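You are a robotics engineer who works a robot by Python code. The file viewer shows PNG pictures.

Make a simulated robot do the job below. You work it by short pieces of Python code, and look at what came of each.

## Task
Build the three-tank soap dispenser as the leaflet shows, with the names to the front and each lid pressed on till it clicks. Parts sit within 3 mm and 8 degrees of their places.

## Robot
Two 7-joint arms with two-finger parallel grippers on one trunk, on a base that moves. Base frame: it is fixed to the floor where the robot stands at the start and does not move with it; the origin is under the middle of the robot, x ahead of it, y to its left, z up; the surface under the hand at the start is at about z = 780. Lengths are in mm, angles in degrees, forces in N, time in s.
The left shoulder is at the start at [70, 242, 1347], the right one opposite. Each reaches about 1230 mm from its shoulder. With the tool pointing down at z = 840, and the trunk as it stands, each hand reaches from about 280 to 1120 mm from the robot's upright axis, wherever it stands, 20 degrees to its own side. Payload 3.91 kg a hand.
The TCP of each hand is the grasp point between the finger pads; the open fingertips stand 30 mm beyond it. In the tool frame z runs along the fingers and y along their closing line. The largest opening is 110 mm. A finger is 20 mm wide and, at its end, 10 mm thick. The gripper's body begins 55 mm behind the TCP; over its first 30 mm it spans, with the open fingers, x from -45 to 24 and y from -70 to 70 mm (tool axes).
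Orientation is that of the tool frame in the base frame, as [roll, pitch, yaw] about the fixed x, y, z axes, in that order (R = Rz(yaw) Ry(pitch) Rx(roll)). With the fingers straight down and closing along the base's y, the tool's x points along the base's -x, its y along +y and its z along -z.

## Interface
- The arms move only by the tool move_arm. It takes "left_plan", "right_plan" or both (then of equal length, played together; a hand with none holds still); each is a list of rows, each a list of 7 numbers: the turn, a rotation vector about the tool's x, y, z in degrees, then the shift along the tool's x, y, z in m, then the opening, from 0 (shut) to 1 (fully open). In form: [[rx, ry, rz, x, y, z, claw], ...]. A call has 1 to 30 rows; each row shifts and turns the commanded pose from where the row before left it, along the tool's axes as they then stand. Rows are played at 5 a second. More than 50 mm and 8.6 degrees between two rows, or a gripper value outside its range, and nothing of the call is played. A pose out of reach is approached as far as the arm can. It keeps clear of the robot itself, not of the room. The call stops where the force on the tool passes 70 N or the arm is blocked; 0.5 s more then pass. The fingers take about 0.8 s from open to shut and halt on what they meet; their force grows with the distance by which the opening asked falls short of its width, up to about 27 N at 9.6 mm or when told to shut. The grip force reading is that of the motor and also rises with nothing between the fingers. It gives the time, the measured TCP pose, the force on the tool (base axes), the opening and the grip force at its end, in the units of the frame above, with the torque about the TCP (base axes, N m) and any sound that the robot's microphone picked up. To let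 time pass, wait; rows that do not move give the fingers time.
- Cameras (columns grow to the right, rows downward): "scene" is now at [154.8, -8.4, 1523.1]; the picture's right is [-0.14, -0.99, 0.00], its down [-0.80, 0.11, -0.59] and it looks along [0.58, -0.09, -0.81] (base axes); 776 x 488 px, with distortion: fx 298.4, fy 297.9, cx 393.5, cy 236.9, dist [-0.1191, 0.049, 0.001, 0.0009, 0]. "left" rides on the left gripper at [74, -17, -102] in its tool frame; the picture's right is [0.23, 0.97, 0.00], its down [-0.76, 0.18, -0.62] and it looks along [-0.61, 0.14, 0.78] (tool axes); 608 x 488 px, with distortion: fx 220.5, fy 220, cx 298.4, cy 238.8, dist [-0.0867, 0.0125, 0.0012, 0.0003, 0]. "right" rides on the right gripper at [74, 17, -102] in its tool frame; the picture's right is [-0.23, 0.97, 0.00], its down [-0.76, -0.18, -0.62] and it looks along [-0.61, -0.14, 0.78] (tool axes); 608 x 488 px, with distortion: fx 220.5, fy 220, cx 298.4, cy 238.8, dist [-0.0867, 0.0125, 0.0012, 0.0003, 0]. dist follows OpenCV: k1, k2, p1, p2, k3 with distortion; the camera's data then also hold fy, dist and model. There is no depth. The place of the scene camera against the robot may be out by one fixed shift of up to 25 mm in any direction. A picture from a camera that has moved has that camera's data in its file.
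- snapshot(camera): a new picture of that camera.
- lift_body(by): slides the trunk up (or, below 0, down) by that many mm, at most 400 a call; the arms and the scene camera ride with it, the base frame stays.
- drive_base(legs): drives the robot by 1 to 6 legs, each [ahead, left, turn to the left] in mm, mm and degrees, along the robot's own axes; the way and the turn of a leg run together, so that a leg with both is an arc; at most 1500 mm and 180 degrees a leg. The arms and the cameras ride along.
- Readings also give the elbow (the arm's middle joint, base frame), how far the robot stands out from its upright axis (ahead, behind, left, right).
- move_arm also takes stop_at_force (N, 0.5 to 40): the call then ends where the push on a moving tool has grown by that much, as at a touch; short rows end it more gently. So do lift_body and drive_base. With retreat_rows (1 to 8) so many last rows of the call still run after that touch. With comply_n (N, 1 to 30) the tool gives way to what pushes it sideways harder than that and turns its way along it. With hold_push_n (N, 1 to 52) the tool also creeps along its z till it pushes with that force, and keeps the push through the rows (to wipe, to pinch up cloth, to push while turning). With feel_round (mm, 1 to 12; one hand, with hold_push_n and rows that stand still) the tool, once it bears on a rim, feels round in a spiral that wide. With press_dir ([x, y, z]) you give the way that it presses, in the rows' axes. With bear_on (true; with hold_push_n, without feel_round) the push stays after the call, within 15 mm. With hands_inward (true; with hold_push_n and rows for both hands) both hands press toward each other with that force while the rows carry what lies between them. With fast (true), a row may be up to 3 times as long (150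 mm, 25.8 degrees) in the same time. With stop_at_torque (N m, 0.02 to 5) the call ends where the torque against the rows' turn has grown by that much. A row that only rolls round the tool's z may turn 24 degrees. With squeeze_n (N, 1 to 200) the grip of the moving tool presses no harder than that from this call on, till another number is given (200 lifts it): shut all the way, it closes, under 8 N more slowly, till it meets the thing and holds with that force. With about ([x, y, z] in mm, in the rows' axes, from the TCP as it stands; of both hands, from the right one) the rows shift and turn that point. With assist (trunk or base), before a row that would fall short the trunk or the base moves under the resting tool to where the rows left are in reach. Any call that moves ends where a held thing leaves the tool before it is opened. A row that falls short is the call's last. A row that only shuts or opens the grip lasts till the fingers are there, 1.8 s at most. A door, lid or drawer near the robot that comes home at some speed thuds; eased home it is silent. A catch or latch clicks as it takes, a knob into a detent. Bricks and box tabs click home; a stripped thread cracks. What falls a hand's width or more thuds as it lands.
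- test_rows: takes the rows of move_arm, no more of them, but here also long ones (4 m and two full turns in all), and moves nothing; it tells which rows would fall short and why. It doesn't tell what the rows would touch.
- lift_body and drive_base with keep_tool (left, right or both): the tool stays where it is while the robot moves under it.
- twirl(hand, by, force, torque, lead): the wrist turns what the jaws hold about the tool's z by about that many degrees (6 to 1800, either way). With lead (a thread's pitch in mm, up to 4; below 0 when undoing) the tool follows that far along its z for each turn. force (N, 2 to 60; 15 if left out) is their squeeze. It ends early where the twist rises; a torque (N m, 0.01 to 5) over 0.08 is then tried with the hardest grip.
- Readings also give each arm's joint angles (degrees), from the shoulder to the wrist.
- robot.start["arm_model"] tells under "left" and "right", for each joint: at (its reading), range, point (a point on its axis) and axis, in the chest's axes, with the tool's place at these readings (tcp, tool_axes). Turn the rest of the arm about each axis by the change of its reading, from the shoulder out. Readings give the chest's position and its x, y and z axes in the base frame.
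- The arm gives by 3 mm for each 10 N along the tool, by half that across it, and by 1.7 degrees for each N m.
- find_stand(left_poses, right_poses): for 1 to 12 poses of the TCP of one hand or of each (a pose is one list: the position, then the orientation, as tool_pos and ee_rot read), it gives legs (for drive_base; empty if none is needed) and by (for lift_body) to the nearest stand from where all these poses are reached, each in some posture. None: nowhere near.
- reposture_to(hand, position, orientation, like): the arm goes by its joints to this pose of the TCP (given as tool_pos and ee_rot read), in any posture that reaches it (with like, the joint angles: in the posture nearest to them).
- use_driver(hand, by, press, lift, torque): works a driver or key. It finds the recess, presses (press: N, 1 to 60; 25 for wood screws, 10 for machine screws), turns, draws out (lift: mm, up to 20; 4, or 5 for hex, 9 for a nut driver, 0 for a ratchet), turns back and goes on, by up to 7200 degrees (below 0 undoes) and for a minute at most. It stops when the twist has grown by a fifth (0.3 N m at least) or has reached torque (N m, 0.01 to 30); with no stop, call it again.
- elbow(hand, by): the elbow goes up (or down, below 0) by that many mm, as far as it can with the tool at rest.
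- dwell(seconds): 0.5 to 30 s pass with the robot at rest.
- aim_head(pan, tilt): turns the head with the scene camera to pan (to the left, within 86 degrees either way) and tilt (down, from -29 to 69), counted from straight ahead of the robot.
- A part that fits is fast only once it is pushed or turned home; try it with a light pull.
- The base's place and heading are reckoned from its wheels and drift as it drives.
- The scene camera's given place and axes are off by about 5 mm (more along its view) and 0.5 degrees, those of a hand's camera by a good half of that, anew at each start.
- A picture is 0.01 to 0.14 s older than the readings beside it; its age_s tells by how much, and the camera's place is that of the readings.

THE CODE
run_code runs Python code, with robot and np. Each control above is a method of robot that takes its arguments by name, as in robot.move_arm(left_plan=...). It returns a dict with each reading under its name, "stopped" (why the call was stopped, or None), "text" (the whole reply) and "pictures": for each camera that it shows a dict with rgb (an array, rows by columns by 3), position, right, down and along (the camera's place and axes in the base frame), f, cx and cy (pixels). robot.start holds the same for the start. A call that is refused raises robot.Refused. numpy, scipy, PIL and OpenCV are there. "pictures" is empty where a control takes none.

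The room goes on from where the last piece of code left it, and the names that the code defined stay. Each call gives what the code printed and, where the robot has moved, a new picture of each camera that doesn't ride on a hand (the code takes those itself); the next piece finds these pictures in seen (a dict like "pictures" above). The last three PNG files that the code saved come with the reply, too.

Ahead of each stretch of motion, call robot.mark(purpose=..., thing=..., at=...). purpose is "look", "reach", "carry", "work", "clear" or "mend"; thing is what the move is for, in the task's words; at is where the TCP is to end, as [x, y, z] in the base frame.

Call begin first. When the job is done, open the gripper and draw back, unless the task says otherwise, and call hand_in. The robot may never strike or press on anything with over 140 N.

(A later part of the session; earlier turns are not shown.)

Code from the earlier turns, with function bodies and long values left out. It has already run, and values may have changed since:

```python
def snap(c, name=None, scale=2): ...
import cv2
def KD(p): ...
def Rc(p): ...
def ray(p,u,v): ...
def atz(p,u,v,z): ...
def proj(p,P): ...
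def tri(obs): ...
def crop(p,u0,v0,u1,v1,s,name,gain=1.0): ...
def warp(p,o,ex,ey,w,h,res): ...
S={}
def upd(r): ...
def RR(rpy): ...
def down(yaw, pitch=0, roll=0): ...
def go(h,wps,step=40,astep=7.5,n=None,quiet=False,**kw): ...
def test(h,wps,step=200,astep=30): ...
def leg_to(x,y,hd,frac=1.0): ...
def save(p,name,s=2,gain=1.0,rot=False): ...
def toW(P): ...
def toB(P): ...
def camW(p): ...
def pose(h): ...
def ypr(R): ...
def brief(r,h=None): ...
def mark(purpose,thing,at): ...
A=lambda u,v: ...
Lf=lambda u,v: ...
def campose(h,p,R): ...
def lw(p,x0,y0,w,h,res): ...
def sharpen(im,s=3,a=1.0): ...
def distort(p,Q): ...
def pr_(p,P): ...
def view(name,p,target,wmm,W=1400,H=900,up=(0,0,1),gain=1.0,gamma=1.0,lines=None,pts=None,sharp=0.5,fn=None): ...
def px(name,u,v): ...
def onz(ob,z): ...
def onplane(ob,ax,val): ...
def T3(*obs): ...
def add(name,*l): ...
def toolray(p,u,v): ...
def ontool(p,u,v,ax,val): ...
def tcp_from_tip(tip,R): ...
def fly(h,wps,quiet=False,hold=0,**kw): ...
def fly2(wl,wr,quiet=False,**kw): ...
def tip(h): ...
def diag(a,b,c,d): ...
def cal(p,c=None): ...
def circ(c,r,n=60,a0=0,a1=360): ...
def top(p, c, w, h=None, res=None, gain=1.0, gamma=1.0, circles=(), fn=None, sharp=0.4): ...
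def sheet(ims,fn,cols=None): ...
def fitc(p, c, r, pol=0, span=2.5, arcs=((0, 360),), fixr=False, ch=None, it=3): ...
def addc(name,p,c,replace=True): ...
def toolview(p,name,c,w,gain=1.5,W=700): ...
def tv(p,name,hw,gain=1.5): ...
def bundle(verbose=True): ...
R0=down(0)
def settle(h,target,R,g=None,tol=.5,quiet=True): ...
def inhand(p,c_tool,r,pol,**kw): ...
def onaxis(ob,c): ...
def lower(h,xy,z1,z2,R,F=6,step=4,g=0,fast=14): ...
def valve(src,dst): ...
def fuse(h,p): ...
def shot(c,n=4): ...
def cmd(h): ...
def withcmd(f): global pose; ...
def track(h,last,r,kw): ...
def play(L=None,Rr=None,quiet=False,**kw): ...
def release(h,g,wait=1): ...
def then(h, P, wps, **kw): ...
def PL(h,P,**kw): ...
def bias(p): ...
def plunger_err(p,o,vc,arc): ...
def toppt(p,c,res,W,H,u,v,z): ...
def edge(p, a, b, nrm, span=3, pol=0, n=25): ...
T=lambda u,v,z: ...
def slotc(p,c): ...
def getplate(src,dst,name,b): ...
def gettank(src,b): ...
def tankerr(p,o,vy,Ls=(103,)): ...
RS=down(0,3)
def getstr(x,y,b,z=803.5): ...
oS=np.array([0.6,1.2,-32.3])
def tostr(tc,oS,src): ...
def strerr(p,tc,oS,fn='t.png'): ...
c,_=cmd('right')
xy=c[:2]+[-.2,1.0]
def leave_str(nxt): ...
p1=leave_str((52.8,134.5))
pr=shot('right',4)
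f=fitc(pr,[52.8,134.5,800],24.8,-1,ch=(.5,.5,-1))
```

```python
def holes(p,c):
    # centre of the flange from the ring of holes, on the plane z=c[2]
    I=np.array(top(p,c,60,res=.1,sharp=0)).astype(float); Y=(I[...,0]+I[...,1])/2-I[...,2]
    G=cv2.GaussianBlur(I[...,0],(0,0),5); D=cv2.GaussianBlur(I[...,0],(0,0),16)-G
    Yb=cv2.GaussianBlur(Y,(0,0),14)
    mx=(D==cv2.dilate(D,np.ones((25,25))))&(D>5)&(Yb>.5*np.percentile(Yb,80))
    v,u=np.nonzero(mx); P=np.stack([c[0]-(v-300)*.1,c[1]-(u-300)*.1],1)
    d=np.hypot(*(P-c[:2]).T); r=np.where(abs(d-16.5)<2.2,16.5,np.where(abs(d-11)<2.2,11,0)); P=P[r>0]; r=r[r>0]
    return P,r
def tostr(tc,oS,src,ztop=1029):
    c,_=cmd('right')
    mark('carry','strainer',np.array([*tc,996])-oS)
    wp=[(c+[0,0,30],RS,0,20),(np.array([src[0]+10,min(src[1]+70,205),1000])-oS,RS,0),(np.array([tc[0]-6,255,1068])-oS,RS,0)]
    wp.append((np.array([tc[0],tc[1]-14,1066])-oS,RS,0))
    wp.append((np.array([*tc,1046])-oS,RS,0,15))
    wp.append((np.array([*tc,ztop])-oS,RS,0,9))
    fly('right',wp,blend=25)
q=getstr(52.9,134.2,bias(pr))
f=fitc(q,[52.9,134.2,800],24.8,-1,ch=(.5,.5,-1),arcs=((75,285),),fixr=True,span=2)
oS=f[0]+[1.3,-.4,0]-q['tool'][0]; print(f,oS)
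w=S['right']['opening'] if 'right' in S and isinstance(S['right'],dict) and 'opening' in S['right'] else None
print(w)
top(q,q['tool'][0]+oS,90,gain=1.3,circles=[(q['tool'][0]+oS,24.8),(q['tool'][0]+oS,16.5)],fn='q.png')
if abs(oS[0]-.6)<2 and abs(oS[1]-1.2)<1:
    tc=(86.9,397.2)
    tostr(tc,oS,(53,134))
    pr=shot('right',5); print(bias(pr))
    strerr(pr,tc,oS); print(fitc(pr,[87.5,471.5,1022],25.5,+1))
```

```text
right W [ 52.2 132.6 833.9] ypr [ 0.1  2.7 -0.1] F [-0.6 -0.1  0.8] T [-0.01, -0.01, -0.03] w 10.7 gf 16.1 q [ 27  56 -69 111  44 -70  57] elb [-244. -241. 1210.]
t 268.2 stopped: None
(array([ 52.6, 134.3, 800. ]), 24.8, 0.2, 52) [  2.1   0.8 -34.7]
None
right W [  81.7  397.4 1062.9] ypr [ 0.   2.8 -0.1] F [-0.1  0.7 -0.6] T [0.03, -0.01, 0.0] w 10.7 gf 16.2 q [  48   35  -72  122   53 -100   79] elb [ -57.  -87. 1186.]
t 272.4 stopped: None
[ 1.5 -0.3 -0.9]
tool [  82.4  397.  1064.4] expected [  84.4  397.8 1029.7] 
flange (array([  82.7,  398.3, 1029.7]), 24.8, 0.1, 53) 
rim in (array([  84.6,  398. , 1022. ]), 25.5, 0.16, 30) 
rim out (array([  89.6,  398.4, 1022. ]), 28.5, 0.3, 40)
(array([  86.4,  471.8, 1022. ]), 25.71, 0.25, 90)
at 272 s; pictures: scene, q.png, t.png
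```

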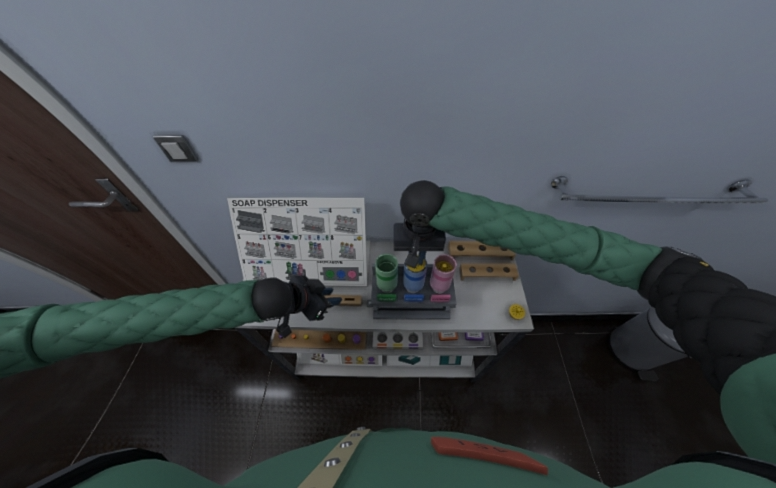

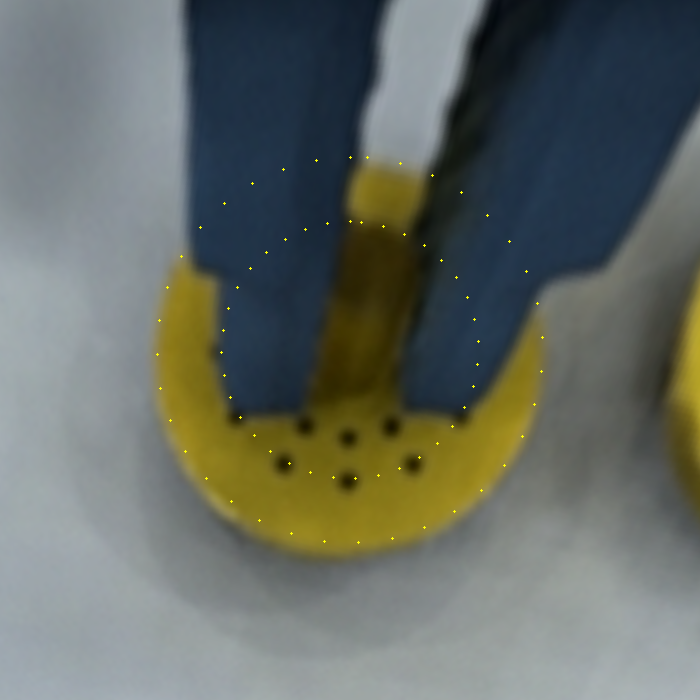

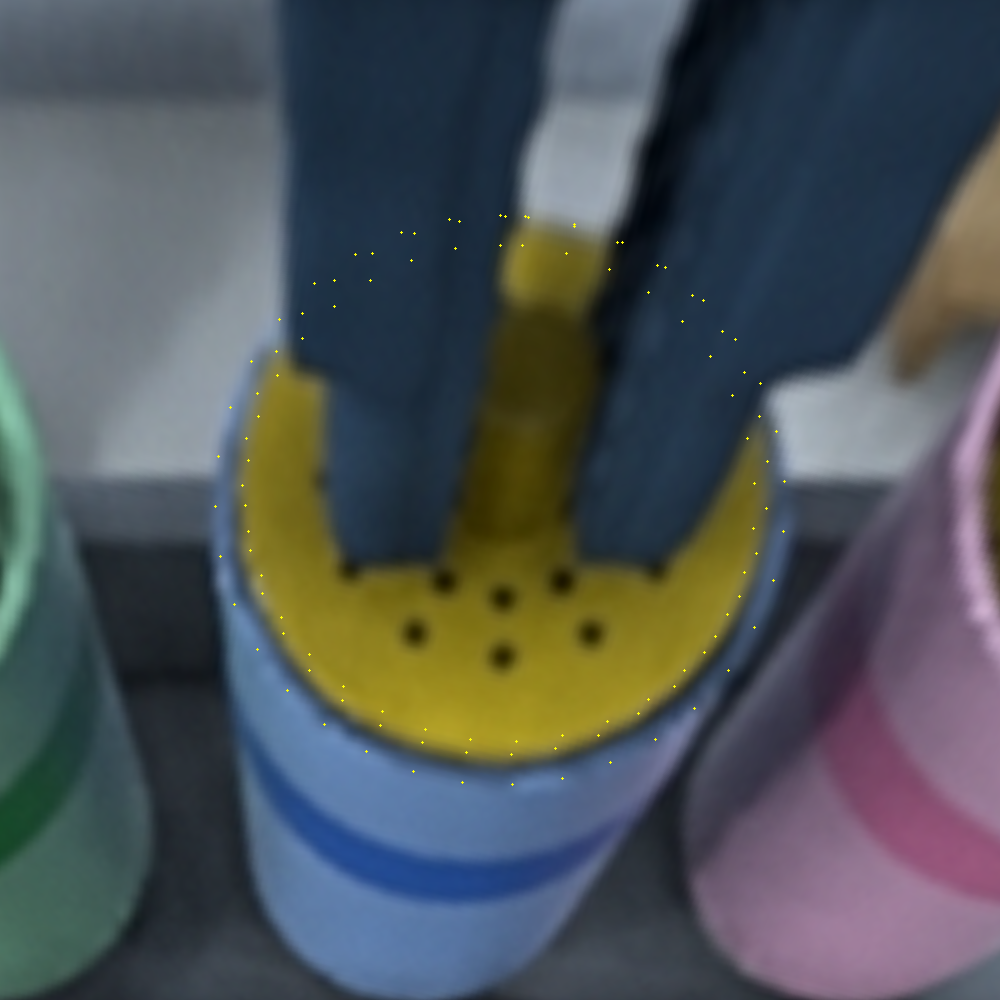

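```python
c,_=cmd('right'); xy=c[:2]+[2.3,-.7]
r=go('right',[([*xy,c[2]-1.5],RS,0,2),([*xy,1053],RS,0,2.5),([*xy,1025],RS,0,4)],stop_at_force=5)
pr=shot('right',5); print(bias(pr))
strerr(pr,(87.0,397.2),oS)
```

```text
right W [  86.   395.5 1031. ] ypr [ 0.1  2.8 -0.1] F [-0.6  0.   2.4] T [-0.02, 0.04, 0.02] w 10.7 gf 16.5 q [ 46  35 -73 120  51 -97  77] elb [ -69.  -85. 1178.]
t 275.7 stopped: stopped in row 13 (right hand): the force on the tool changed by as much as was asked; the commanded pose now lies on the row's line, as far along as the tool got
  > stopped in row 13 (right hand): the force on the tool changed by as much as was asked; the commanded pose now lies on the row's line, as far along as the tool got
[-0.2  0.   0.4]
tool [  86.3  395.7 1030.6] expected [ 88.3 396.5 995.9] 
flange (array([ 85. , 396.5, 995.9]), 24.8, 0.42, 36) 
rim in (array([  87.1,  396.8, 1022. ]), 25.5, 0.19, 30) 
rim out (array([  90. ,  395.3, 1022. ]), 28.5, 0.24, 39)
at 276 s; pictures: scene, t.png
```

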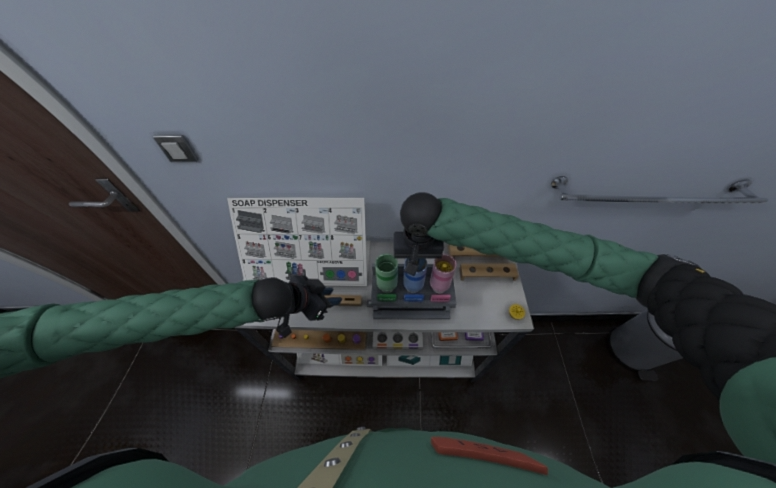

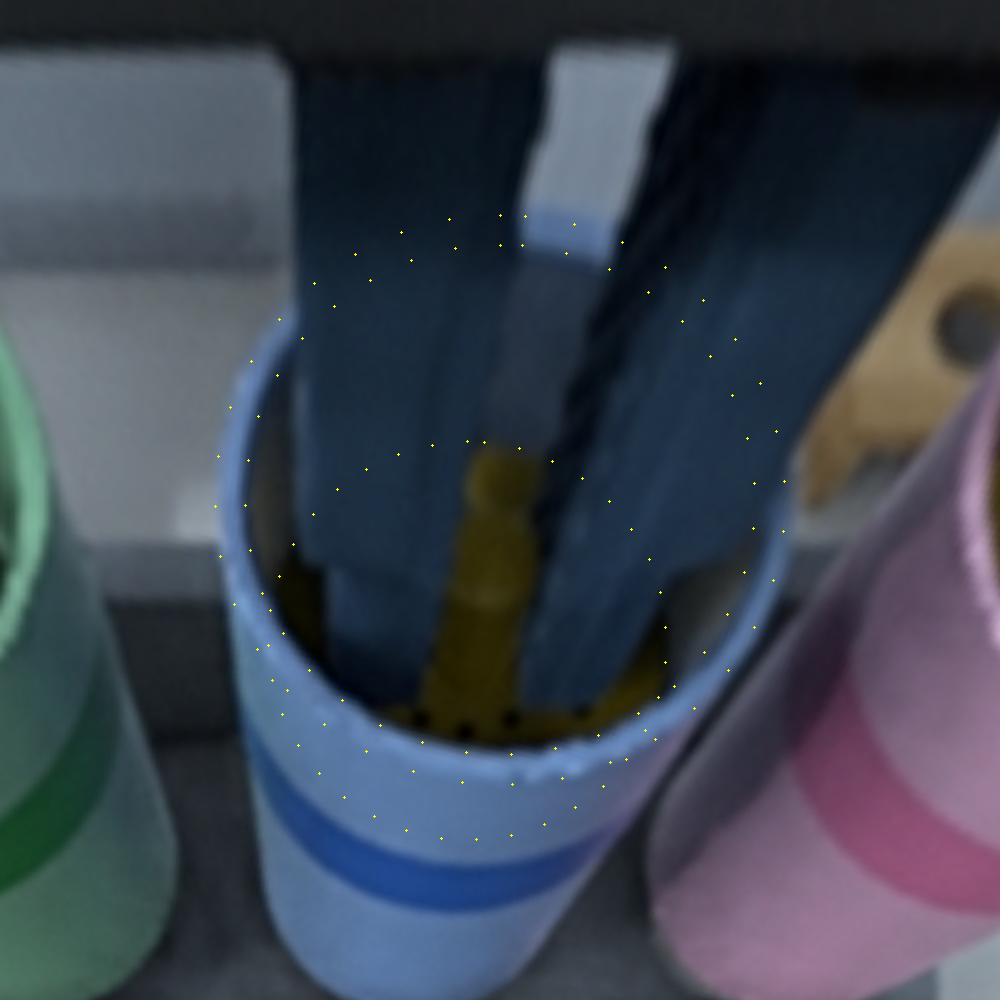

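```python
p1=leave_str((52.8,66.0))
pr=shot('right',4); print(bias(pr))
f=fitc(pr,[52.8,66,800],24.8,-1,ch=(.5,.5,-1),span=3.5); print(f)
sheet([top(p1,[87.5,397.2,996],90,gain=1.8,circles=[([87.5,397.2,996],24.8),([87.5,397.2,1022],25.5),([87.5,397.2,1011.5],6)]),top(pr,f[0],90,gain=1.3,circles=[(f[0],24.8),(f[0]+[0,0,15.5],6)])],'t.png')
```

```text
right W [  86.2  395.3 1070.9] ypr [ 0.1  2.8 -0.1] F [ 0.1 -0.  -0.4] T [-0.02, -0.0, 0.02] w 16.7 gf 0.1 q [  48   35  -71  122   54 -100   78] elb [ -57.  -84. 1188.]
t 277.6 stopped: None
right W [ 49.9  65.4 857.6] ypr [0.1 3.3 0.4] F [-0.8  0.4 -0.3] T [-0.01, 0.02, 0.02] w 26.6 gf 0.0 q [ 30  64 -72 113  48 -64  54] elb [-261. -279. 1268.]
t 281.4 stopped: None
[-0.1 -0.8  1. ]
(array([ 52.9,  66.2, 800. ]), 25.08, 0.12, 78)
at 281 s; pictures: scene, t.png
```

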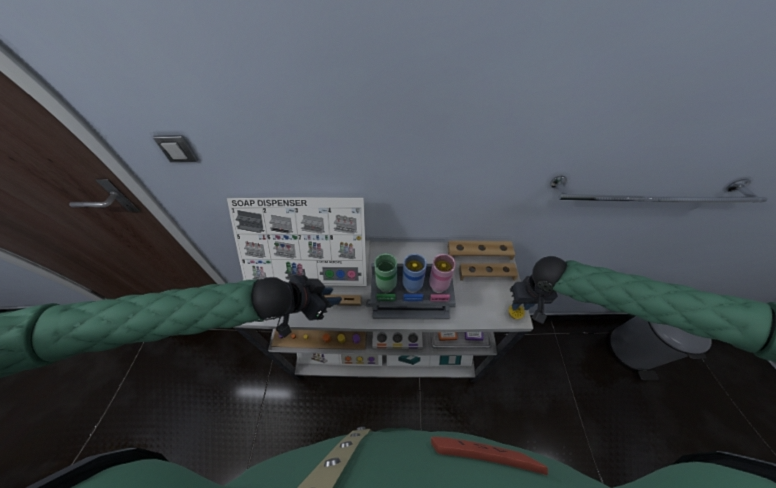

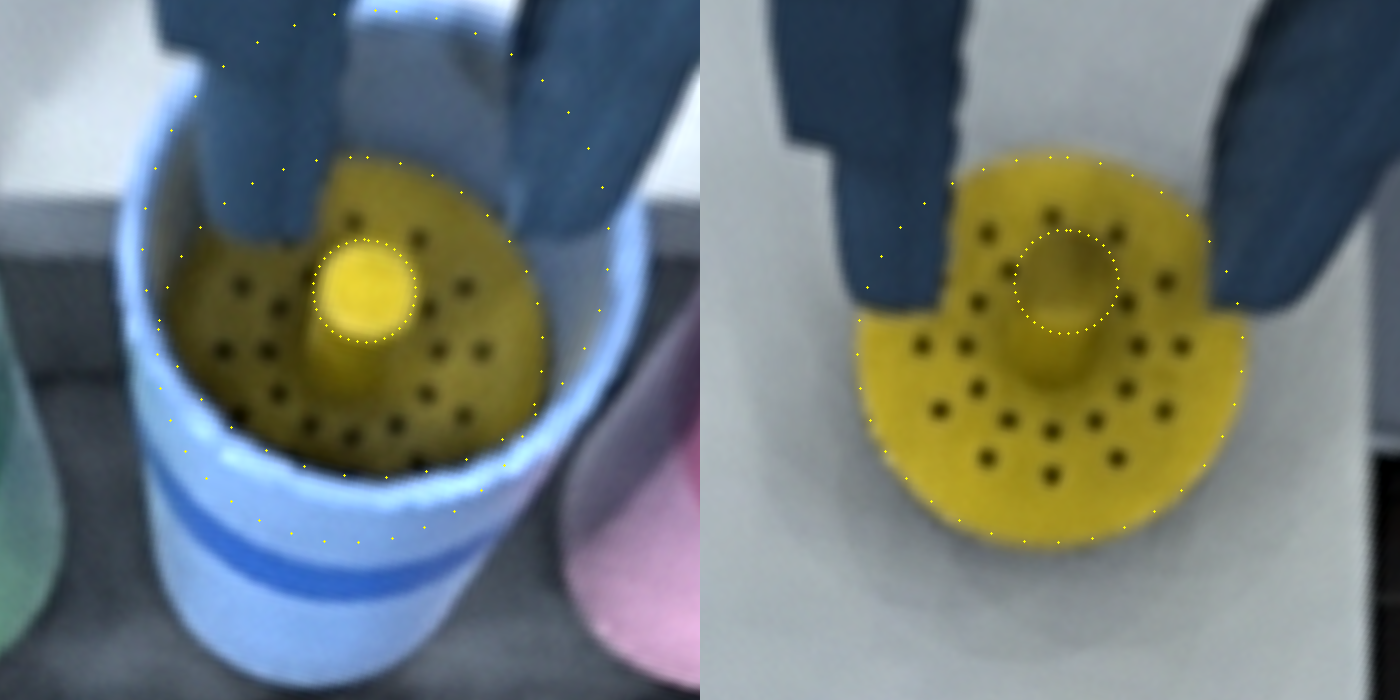

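```python
q=getstr(53.2,66.1,bias(pr),z=803.7)
f=fitc(q,[53.2,66.1,800],24.8,-1,ch=(.5,.5,-1),arcs=((75,285),),fixr=True,span=2)
oS=f[0]+[1.3,-.4,0]-q['tool'][0]; print(f,oS)
top(q,q['tool'][0]+oS,90,gain=1.3,circles=[(q['tool'][0]+oS,24.8),(q['tool'][0]+oS,16.5)],fn='q.png')
if abs(oS[0]-.6)<2.5 and abs(oS[1]-1.2)<1:
    tc=(87.5,471.4)
    tostr(tc,oS,(53,66))
    pr=shot('right',5); print(bias(pr))
    strerr(pr,tc,oS); print(fitc(pr,[87.5,397,1022],25.5,+1))
```

```text
right W [ 53.   64.8 832.2] ypr [ 0.1  3.  -0. ] F [-0.3  0.1 -0.2] T [-0.03, -0.03, 0.01] w 10.6 gf 16.1 q [ 30  62 -72 110  48 -64  54] elb [-256. -274. 1252.]
t 284.1 stopped: None
(array([ 51.8,  66.2, 800. ]), 24.8, 0.2, 53) [  0.4   1.  -33.1]
right W [  87.9  470.5 1063.3] ypr [ 0.1  3.1 -0. ] F [ 0.2  0.7 -0.5] T [0.02, 0.0, 0.03] w 10.6 gf 15.6 q [ 52  27 -77 118  54 -99  84] elb [ -12.  -23. 1189.]
t 288.9 stopped: None
[-0.6  0.3 -0.6]
tool [  87.9  470.1 1063.1] expected [  88.4  471.1 1030. ] 
flange (array([  86.7,  471.7, 1030. ]), 24.8, 0.11, 53) 
rim in (array([  87.7,  472.1, 1022. ]), 25.5, 0.2, 30) 
rim out (array([  91.1,  472. , 1022. ]), 28.5, 0.22, 40)
(array([  88.1,  397.9, 1022. ]), 25.63, 0.11, 90)
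at 289 s; pictures: scene, q.png, t.png
```

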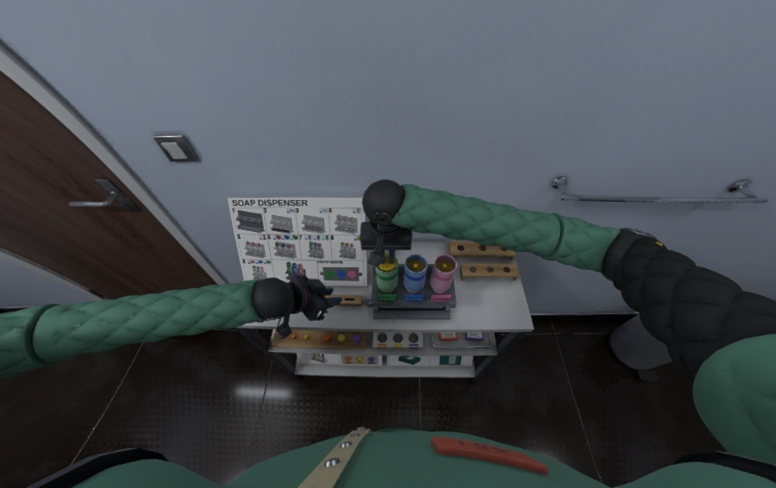

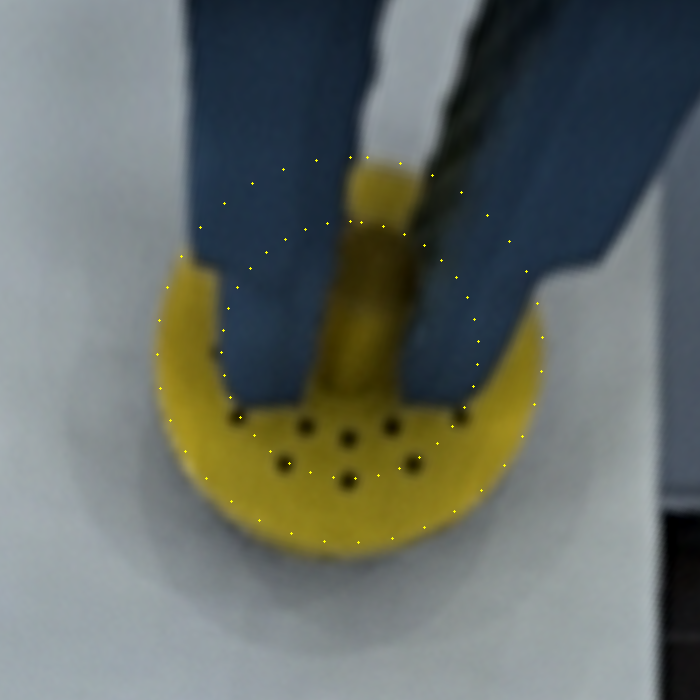

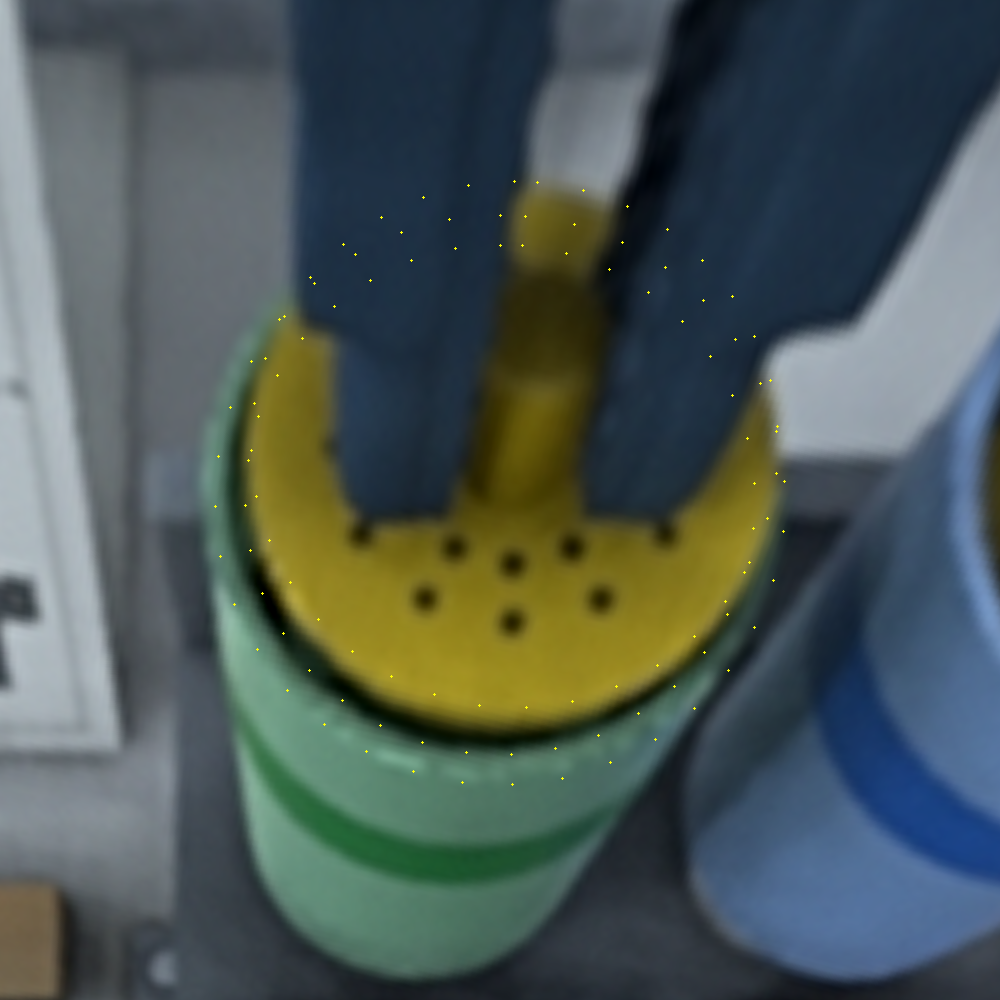

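```python
c,_=cmd('right'); xy=c[:2]+[-0.1,.9]
r=go('right',[([*xy,c[2]-1.5],RS,0,2),([*xy,1053],RS,0,2.5),([*xy,1025],RS,0,4)],stop_at_force=5)
pr=shot('right',5); print(bias(pr))
strerr(pr,(87.5,472),oS)
pl=shot('left',4); ps=shot('scene',4)
save(pl,'l.png',2,1.1,True)
view('s',ps,[100,870,790],300,W=1200,H=800,gain=1.4)
```

```text
right W [  87.3  472.6 1028.1] ypr [ 0.1  3.  -0.1] F [-1.1 -0.3  2.3] T [-0.02, -0.0, 0.03] w 10.6 gf 16.7 q [ 50  27 -78 116  51 -97  82] elb [ -24.  -23. 1181.]
t 292.1 stopped: stopped in row 12 (right hand): the force on the tool changed by as much as was asked; the commanded pose now lies on the row's line, as far along as the tool got
  > stopped in row 12 (right hand): the force on the tool changed by as much as was asked; the commanded pose now lies on the row's line, as far along as the tool got
[ 0.2  0.3 -0.4]
tool [  87.   472.3 1028.5] expected [ 87.5 473.3 995.4] 
flange (array([ 87.5, 473.6, 995.4]), 24.8, 0.61, 44) 
rim in (array([  86. ,  473.3, 1022. ]), 25.5, 0.15, 30) 
rim out (array([  89.1,  472.1, 1022. ]), 28.5, 0.3, 40)
at 292 s; pictures: scene, t.png, l.png, s.png
```

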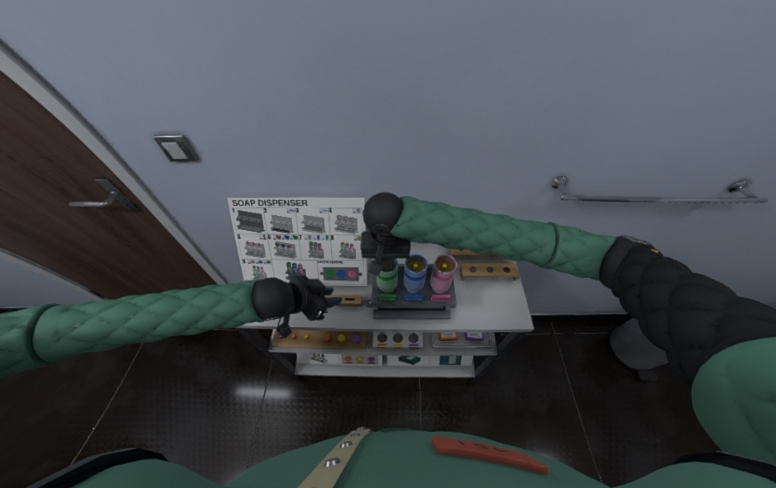

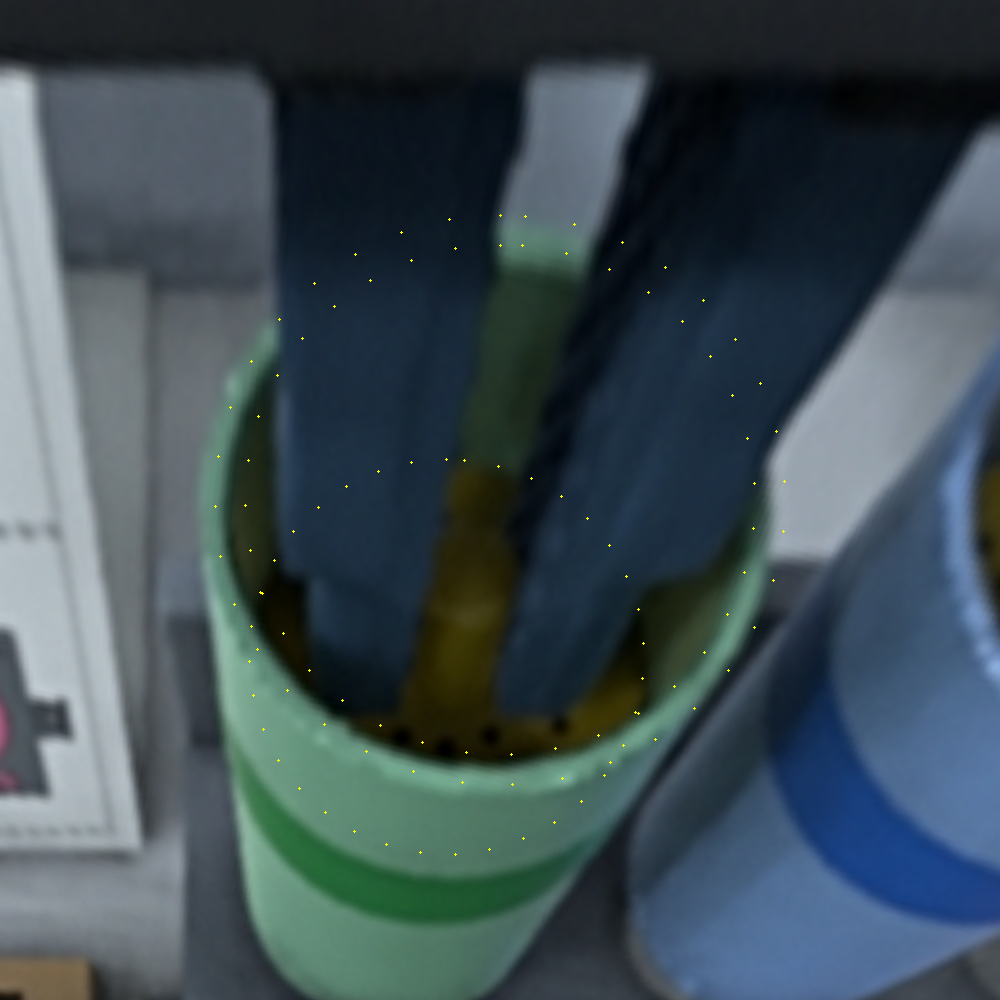

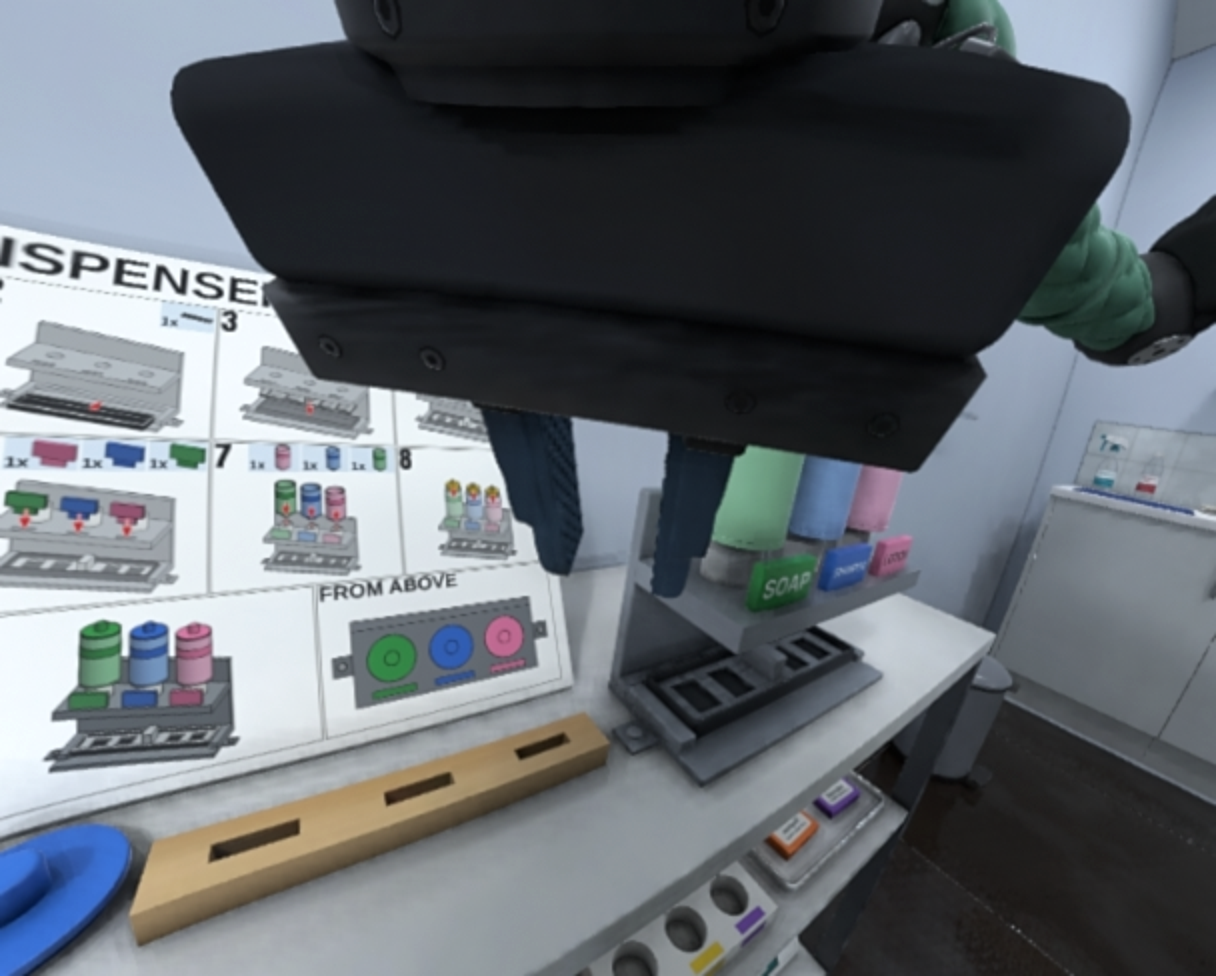

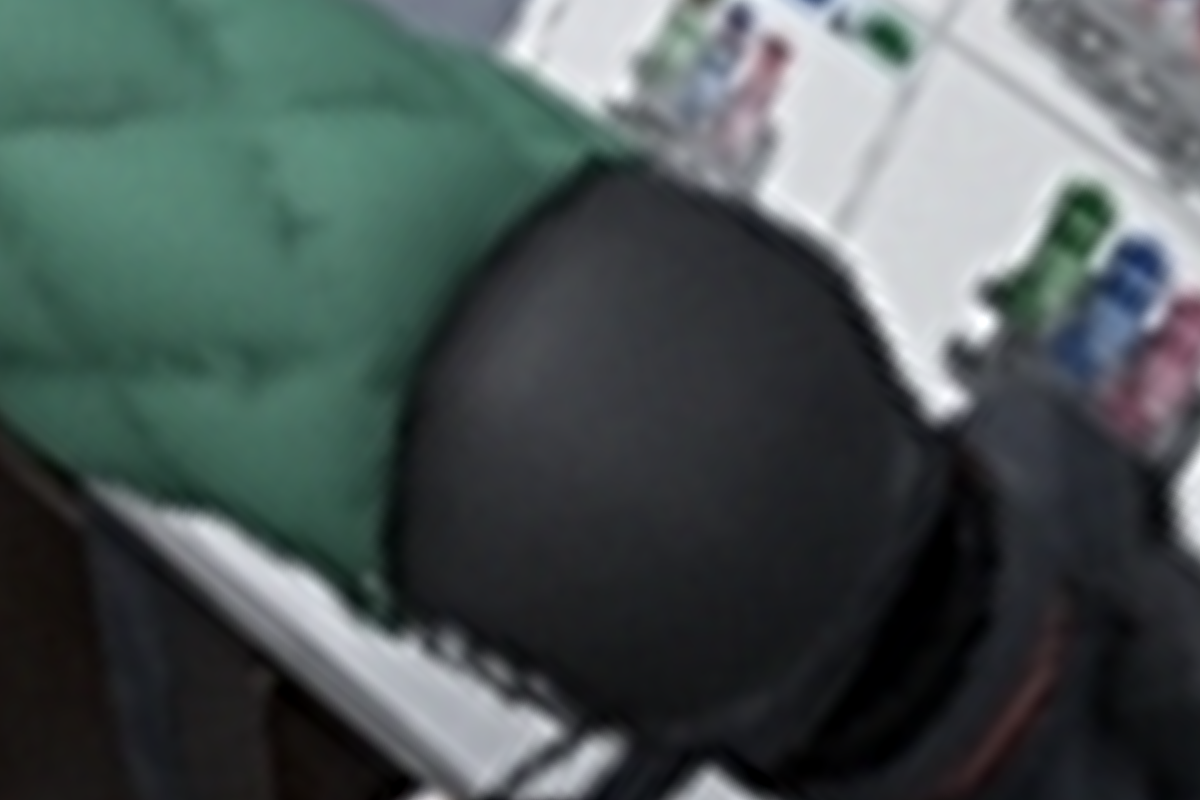

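```python
RO=down(42,48)
test('right',[([87,472,1070],RS,.15),([75,300,1085],down(20,22),.1),([50,200,1045],RO,.1)])
for yw in (0,-20):
    R=down(yw,0)
    print(yw); test('left',[([60,800,930],down(-20,15),.3),([81,945,850],R,.3),([81,945,821],R,.3),([81,900,900],R,.3),([80,560,1085],R,.3),([88,321,1085],R,.3),([88,321,1050],R,.3),([88,397,1090],R,.3),([109,803,821],R,.3)])
```

```text
every row is in reach
0
left hand would fall short: row 7, 8, 9, 10, 11, 12, 13 (row 7: the arm would meet the other arm; short by 10.0 mm and 0.0 degrees; another posture of the arm reaches the last pose; with assist the robot looks for a place from which the rows are in reach)
-20
left hand would fall short: row 7, 8, 9, 10, 11, 12, 13 (row 7: the arm would meet the other arm; short by 15.0 mm and 0.0 degrees; another posture of the arm reaches the last pose; with assist the robot looks for a place from which the rows are in reach)
at 292 s; pictures: scene
```

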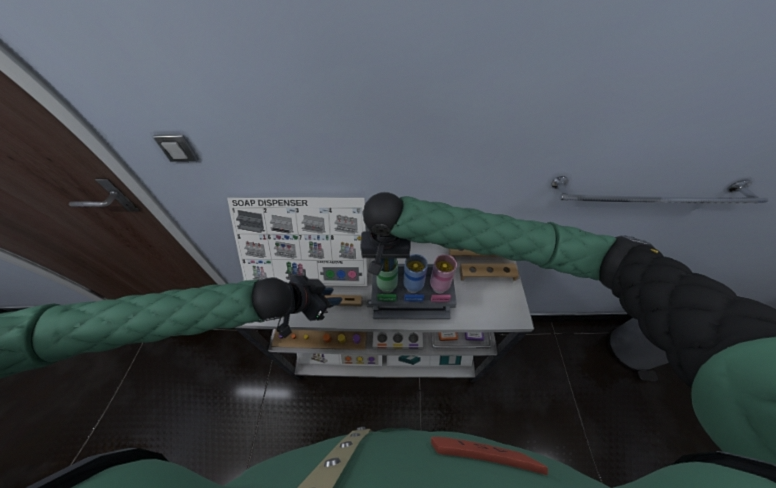

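```python
p1=leave_str(None)
pre=tcp_from_tip([81.3,944.7,822],R0)
mark('reach','pink lid',pre)
fly2([([55,830,935],down(-18,14),.3),(pre+[0,-4,35],R0,.3),(pre,R0,.3,20)],[([76,310,1086],down(18,20),.12),([50,200,1045],RO,.1)],blend=35)
pl=shot('left',4); pr=shot('right',4); print(bias(pl))
test('left',[([81,945,821],R0,.3),([81,900,900],R0,.3),([80,560,1085],R0,.3),([88,321,1085],R0,.3),([88,321,1045],R0,.3),([88,397,1090],R0,.3),([109,803,821],R0,.3)])
sheet([top(p1,[87.5,472,996],90,gain=1.8,circles=[([87.5,472,996],24.8),([87.5,472,1022],25.5),([87.5,472,1011.5],6)]),top(pl,[81.3,944.7,790],90,gain=1.1,circles=[([81.3,944.7,790],29),([81.3,944.7,804],9),([81.3,944.7,790],9)])],'t.png')
save(pl,'l.png',2,1.0,True); save(pr,'r.png',2,1.2,True)
```

```text
right W [  86.8  470.9 1069.8] ypr [ 0.1  3.  -0.1] F [ 1.1 -0.   0.1] T [0.01, -0.02, 0.0] w 16.8 gf 0.0 q [  52   27  -76  118   54 -100   84] elb [ -12.  -20. 1192.]
t 293.8 stopped: None
left W [ 80.7 943.7 852.5] ypr [-0.4 -0.   0.1] F [ 0.3 -0.5  0.1] T [0.01, -0.02, -0.03] w 32.2 gf 0.0 q [ 41  70 -81 102  63 -57  38] elb [-268. 1171. 1328.]
right W [  48.8  199.4 1044.4] ypr [41.7 47.9  0.3] F [-0.  -0.1  1.1] T [0.02, -0.01, 0.0] w 12.3 gf 0.3 q [ 38  73 -80 134  16 -32  47] elb [-277. -313. 1346.]
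t 297.2 stopped: None
[-0.3 -0.2 -0.2]
every row is in reach
at 297 s; pictures: scene, t.png, l.png, r.png
```

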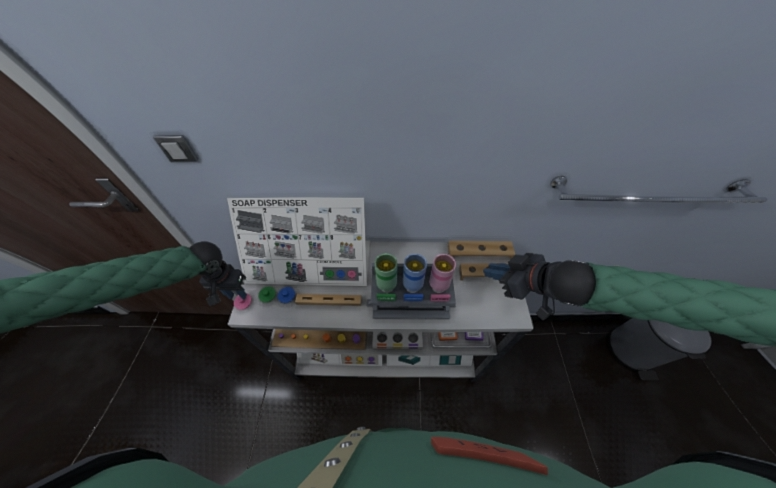

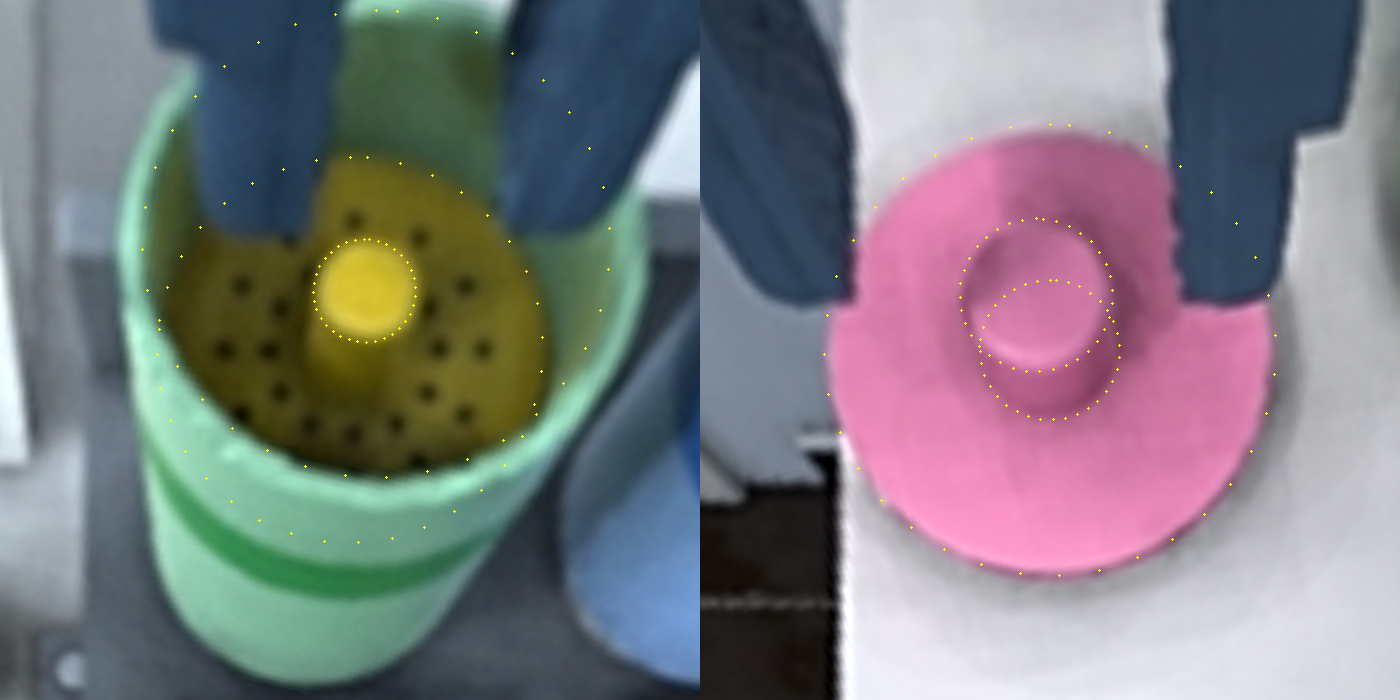

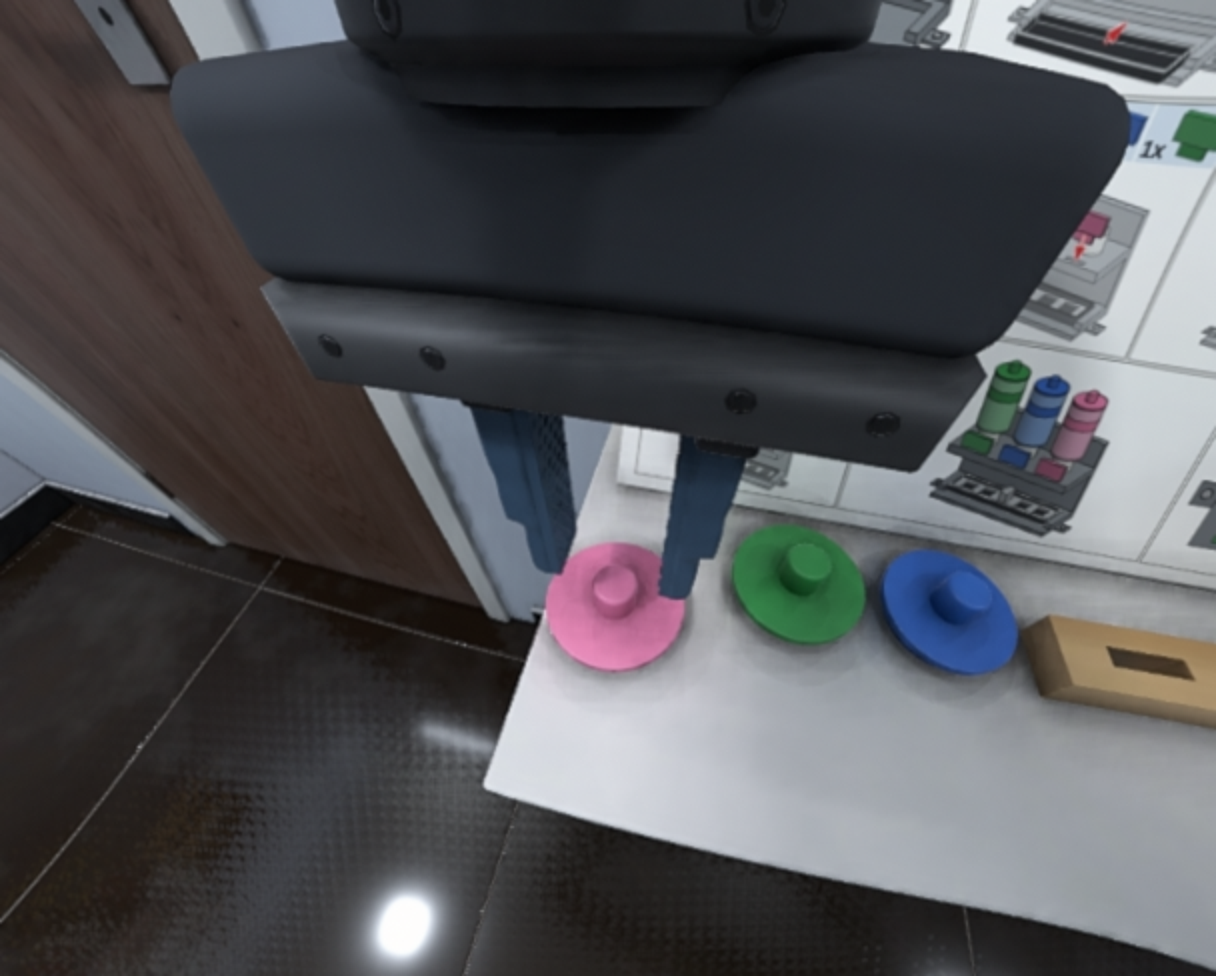

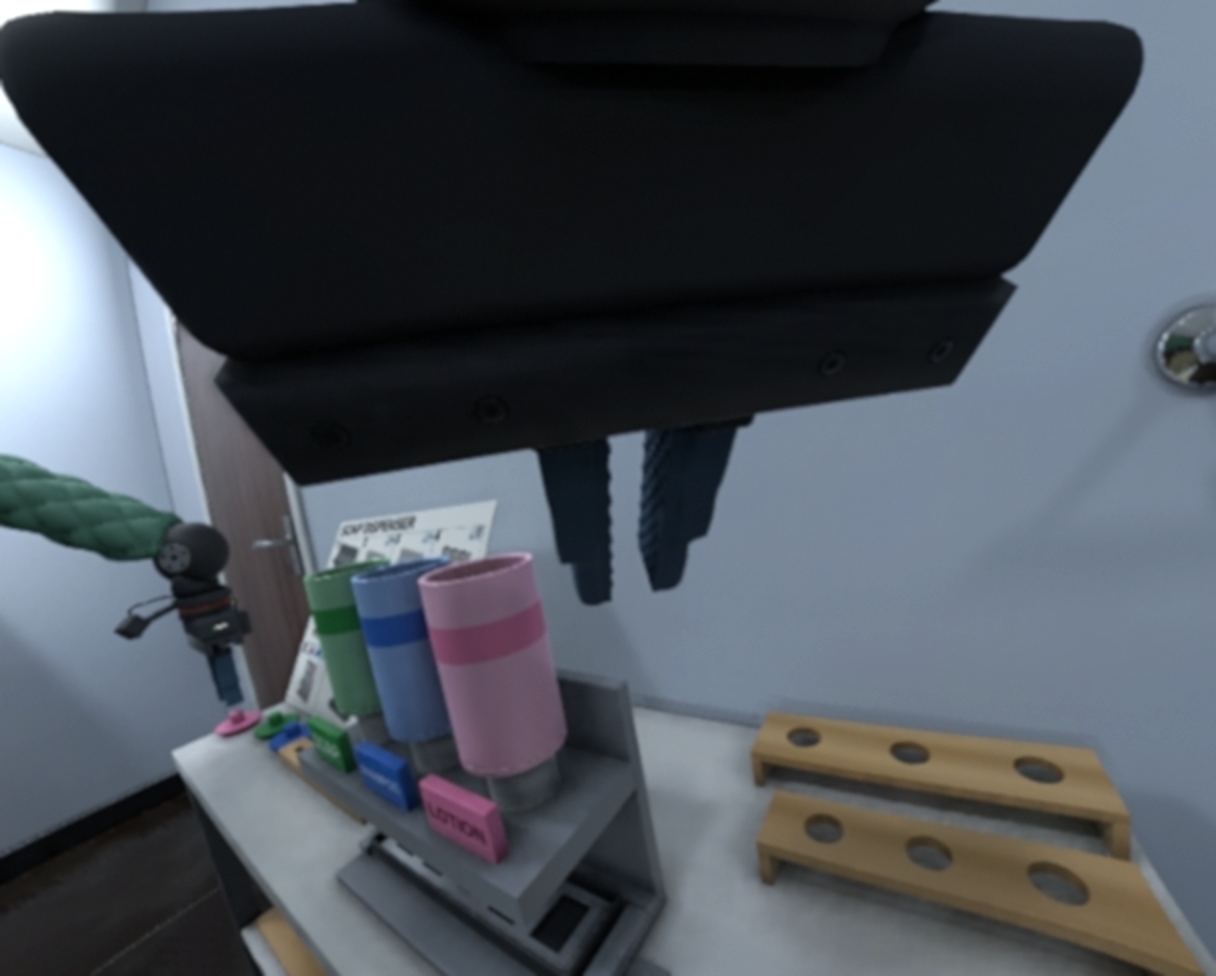

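```python
for z in (788,790,792):
    print(z,fitc(pl,[81.3,944.7,z],28.4,0,arcs=((0,25),(90,270),(335,360))),fitc(pl,[108.9,869.3,z],28.4,0,span=3.5),fitc(pl,[108.7,803.4,z],28.4,0,span=3.5))
print(pl['tool'][0], fitc(pl,[81.3,944.7,804],8.6,0,span=2))
view('a',pl,[108.7,803.4,790],90,W=1000,H=700,gain=1.3)
view('b',pr,[88,360,1010],170,W=1200,H=700,gain=1.4)
sheet([top(pl,[108.9,869.3,790],90,gain=1.3,circles=[([108.9,869.3,790],28.4),([108.9,869.3,804],9)]),top(pl,[108.7,803.4,790],90,gain=1.3,circles=[([108.7,803.4,790],28.4),([108.7,803.4,804],9)])],'t.png')
```

```text
788 (array([ 82.1, 945.2, 788. ]), 28.63, 0.1, 58) (array([109.1, 869.5, 788. ]), 28.58, 0.12, 90) (array([109.1, 803.8, 788. ]), 28.63, 0.11, 90)
790 (array([ 81.2, 944.9, 790. ]), 28.29, 0.1, 58) (array([107.9, 870.1, 790. ]), 28.24, 0.11, 90) (array([107.9, 805.2, 790. ]), 28.29, 0.11, 90)
792 (array([ 80.3, 944.7, 792. ]), 27.96, 0.11, 58) (array([106.7, 870.8, 792. ]), 27.9, 0.12, 90) (array([106.6, 806.7, 792. ]), 27.95, 0.1, 90)
[ 81.4 944.6 852.4] (array([ 81.3, 944.9, 804. ]), 8.46, 0.2, 86)
at 297 s; pictures: a.png, b.png, t.png
```

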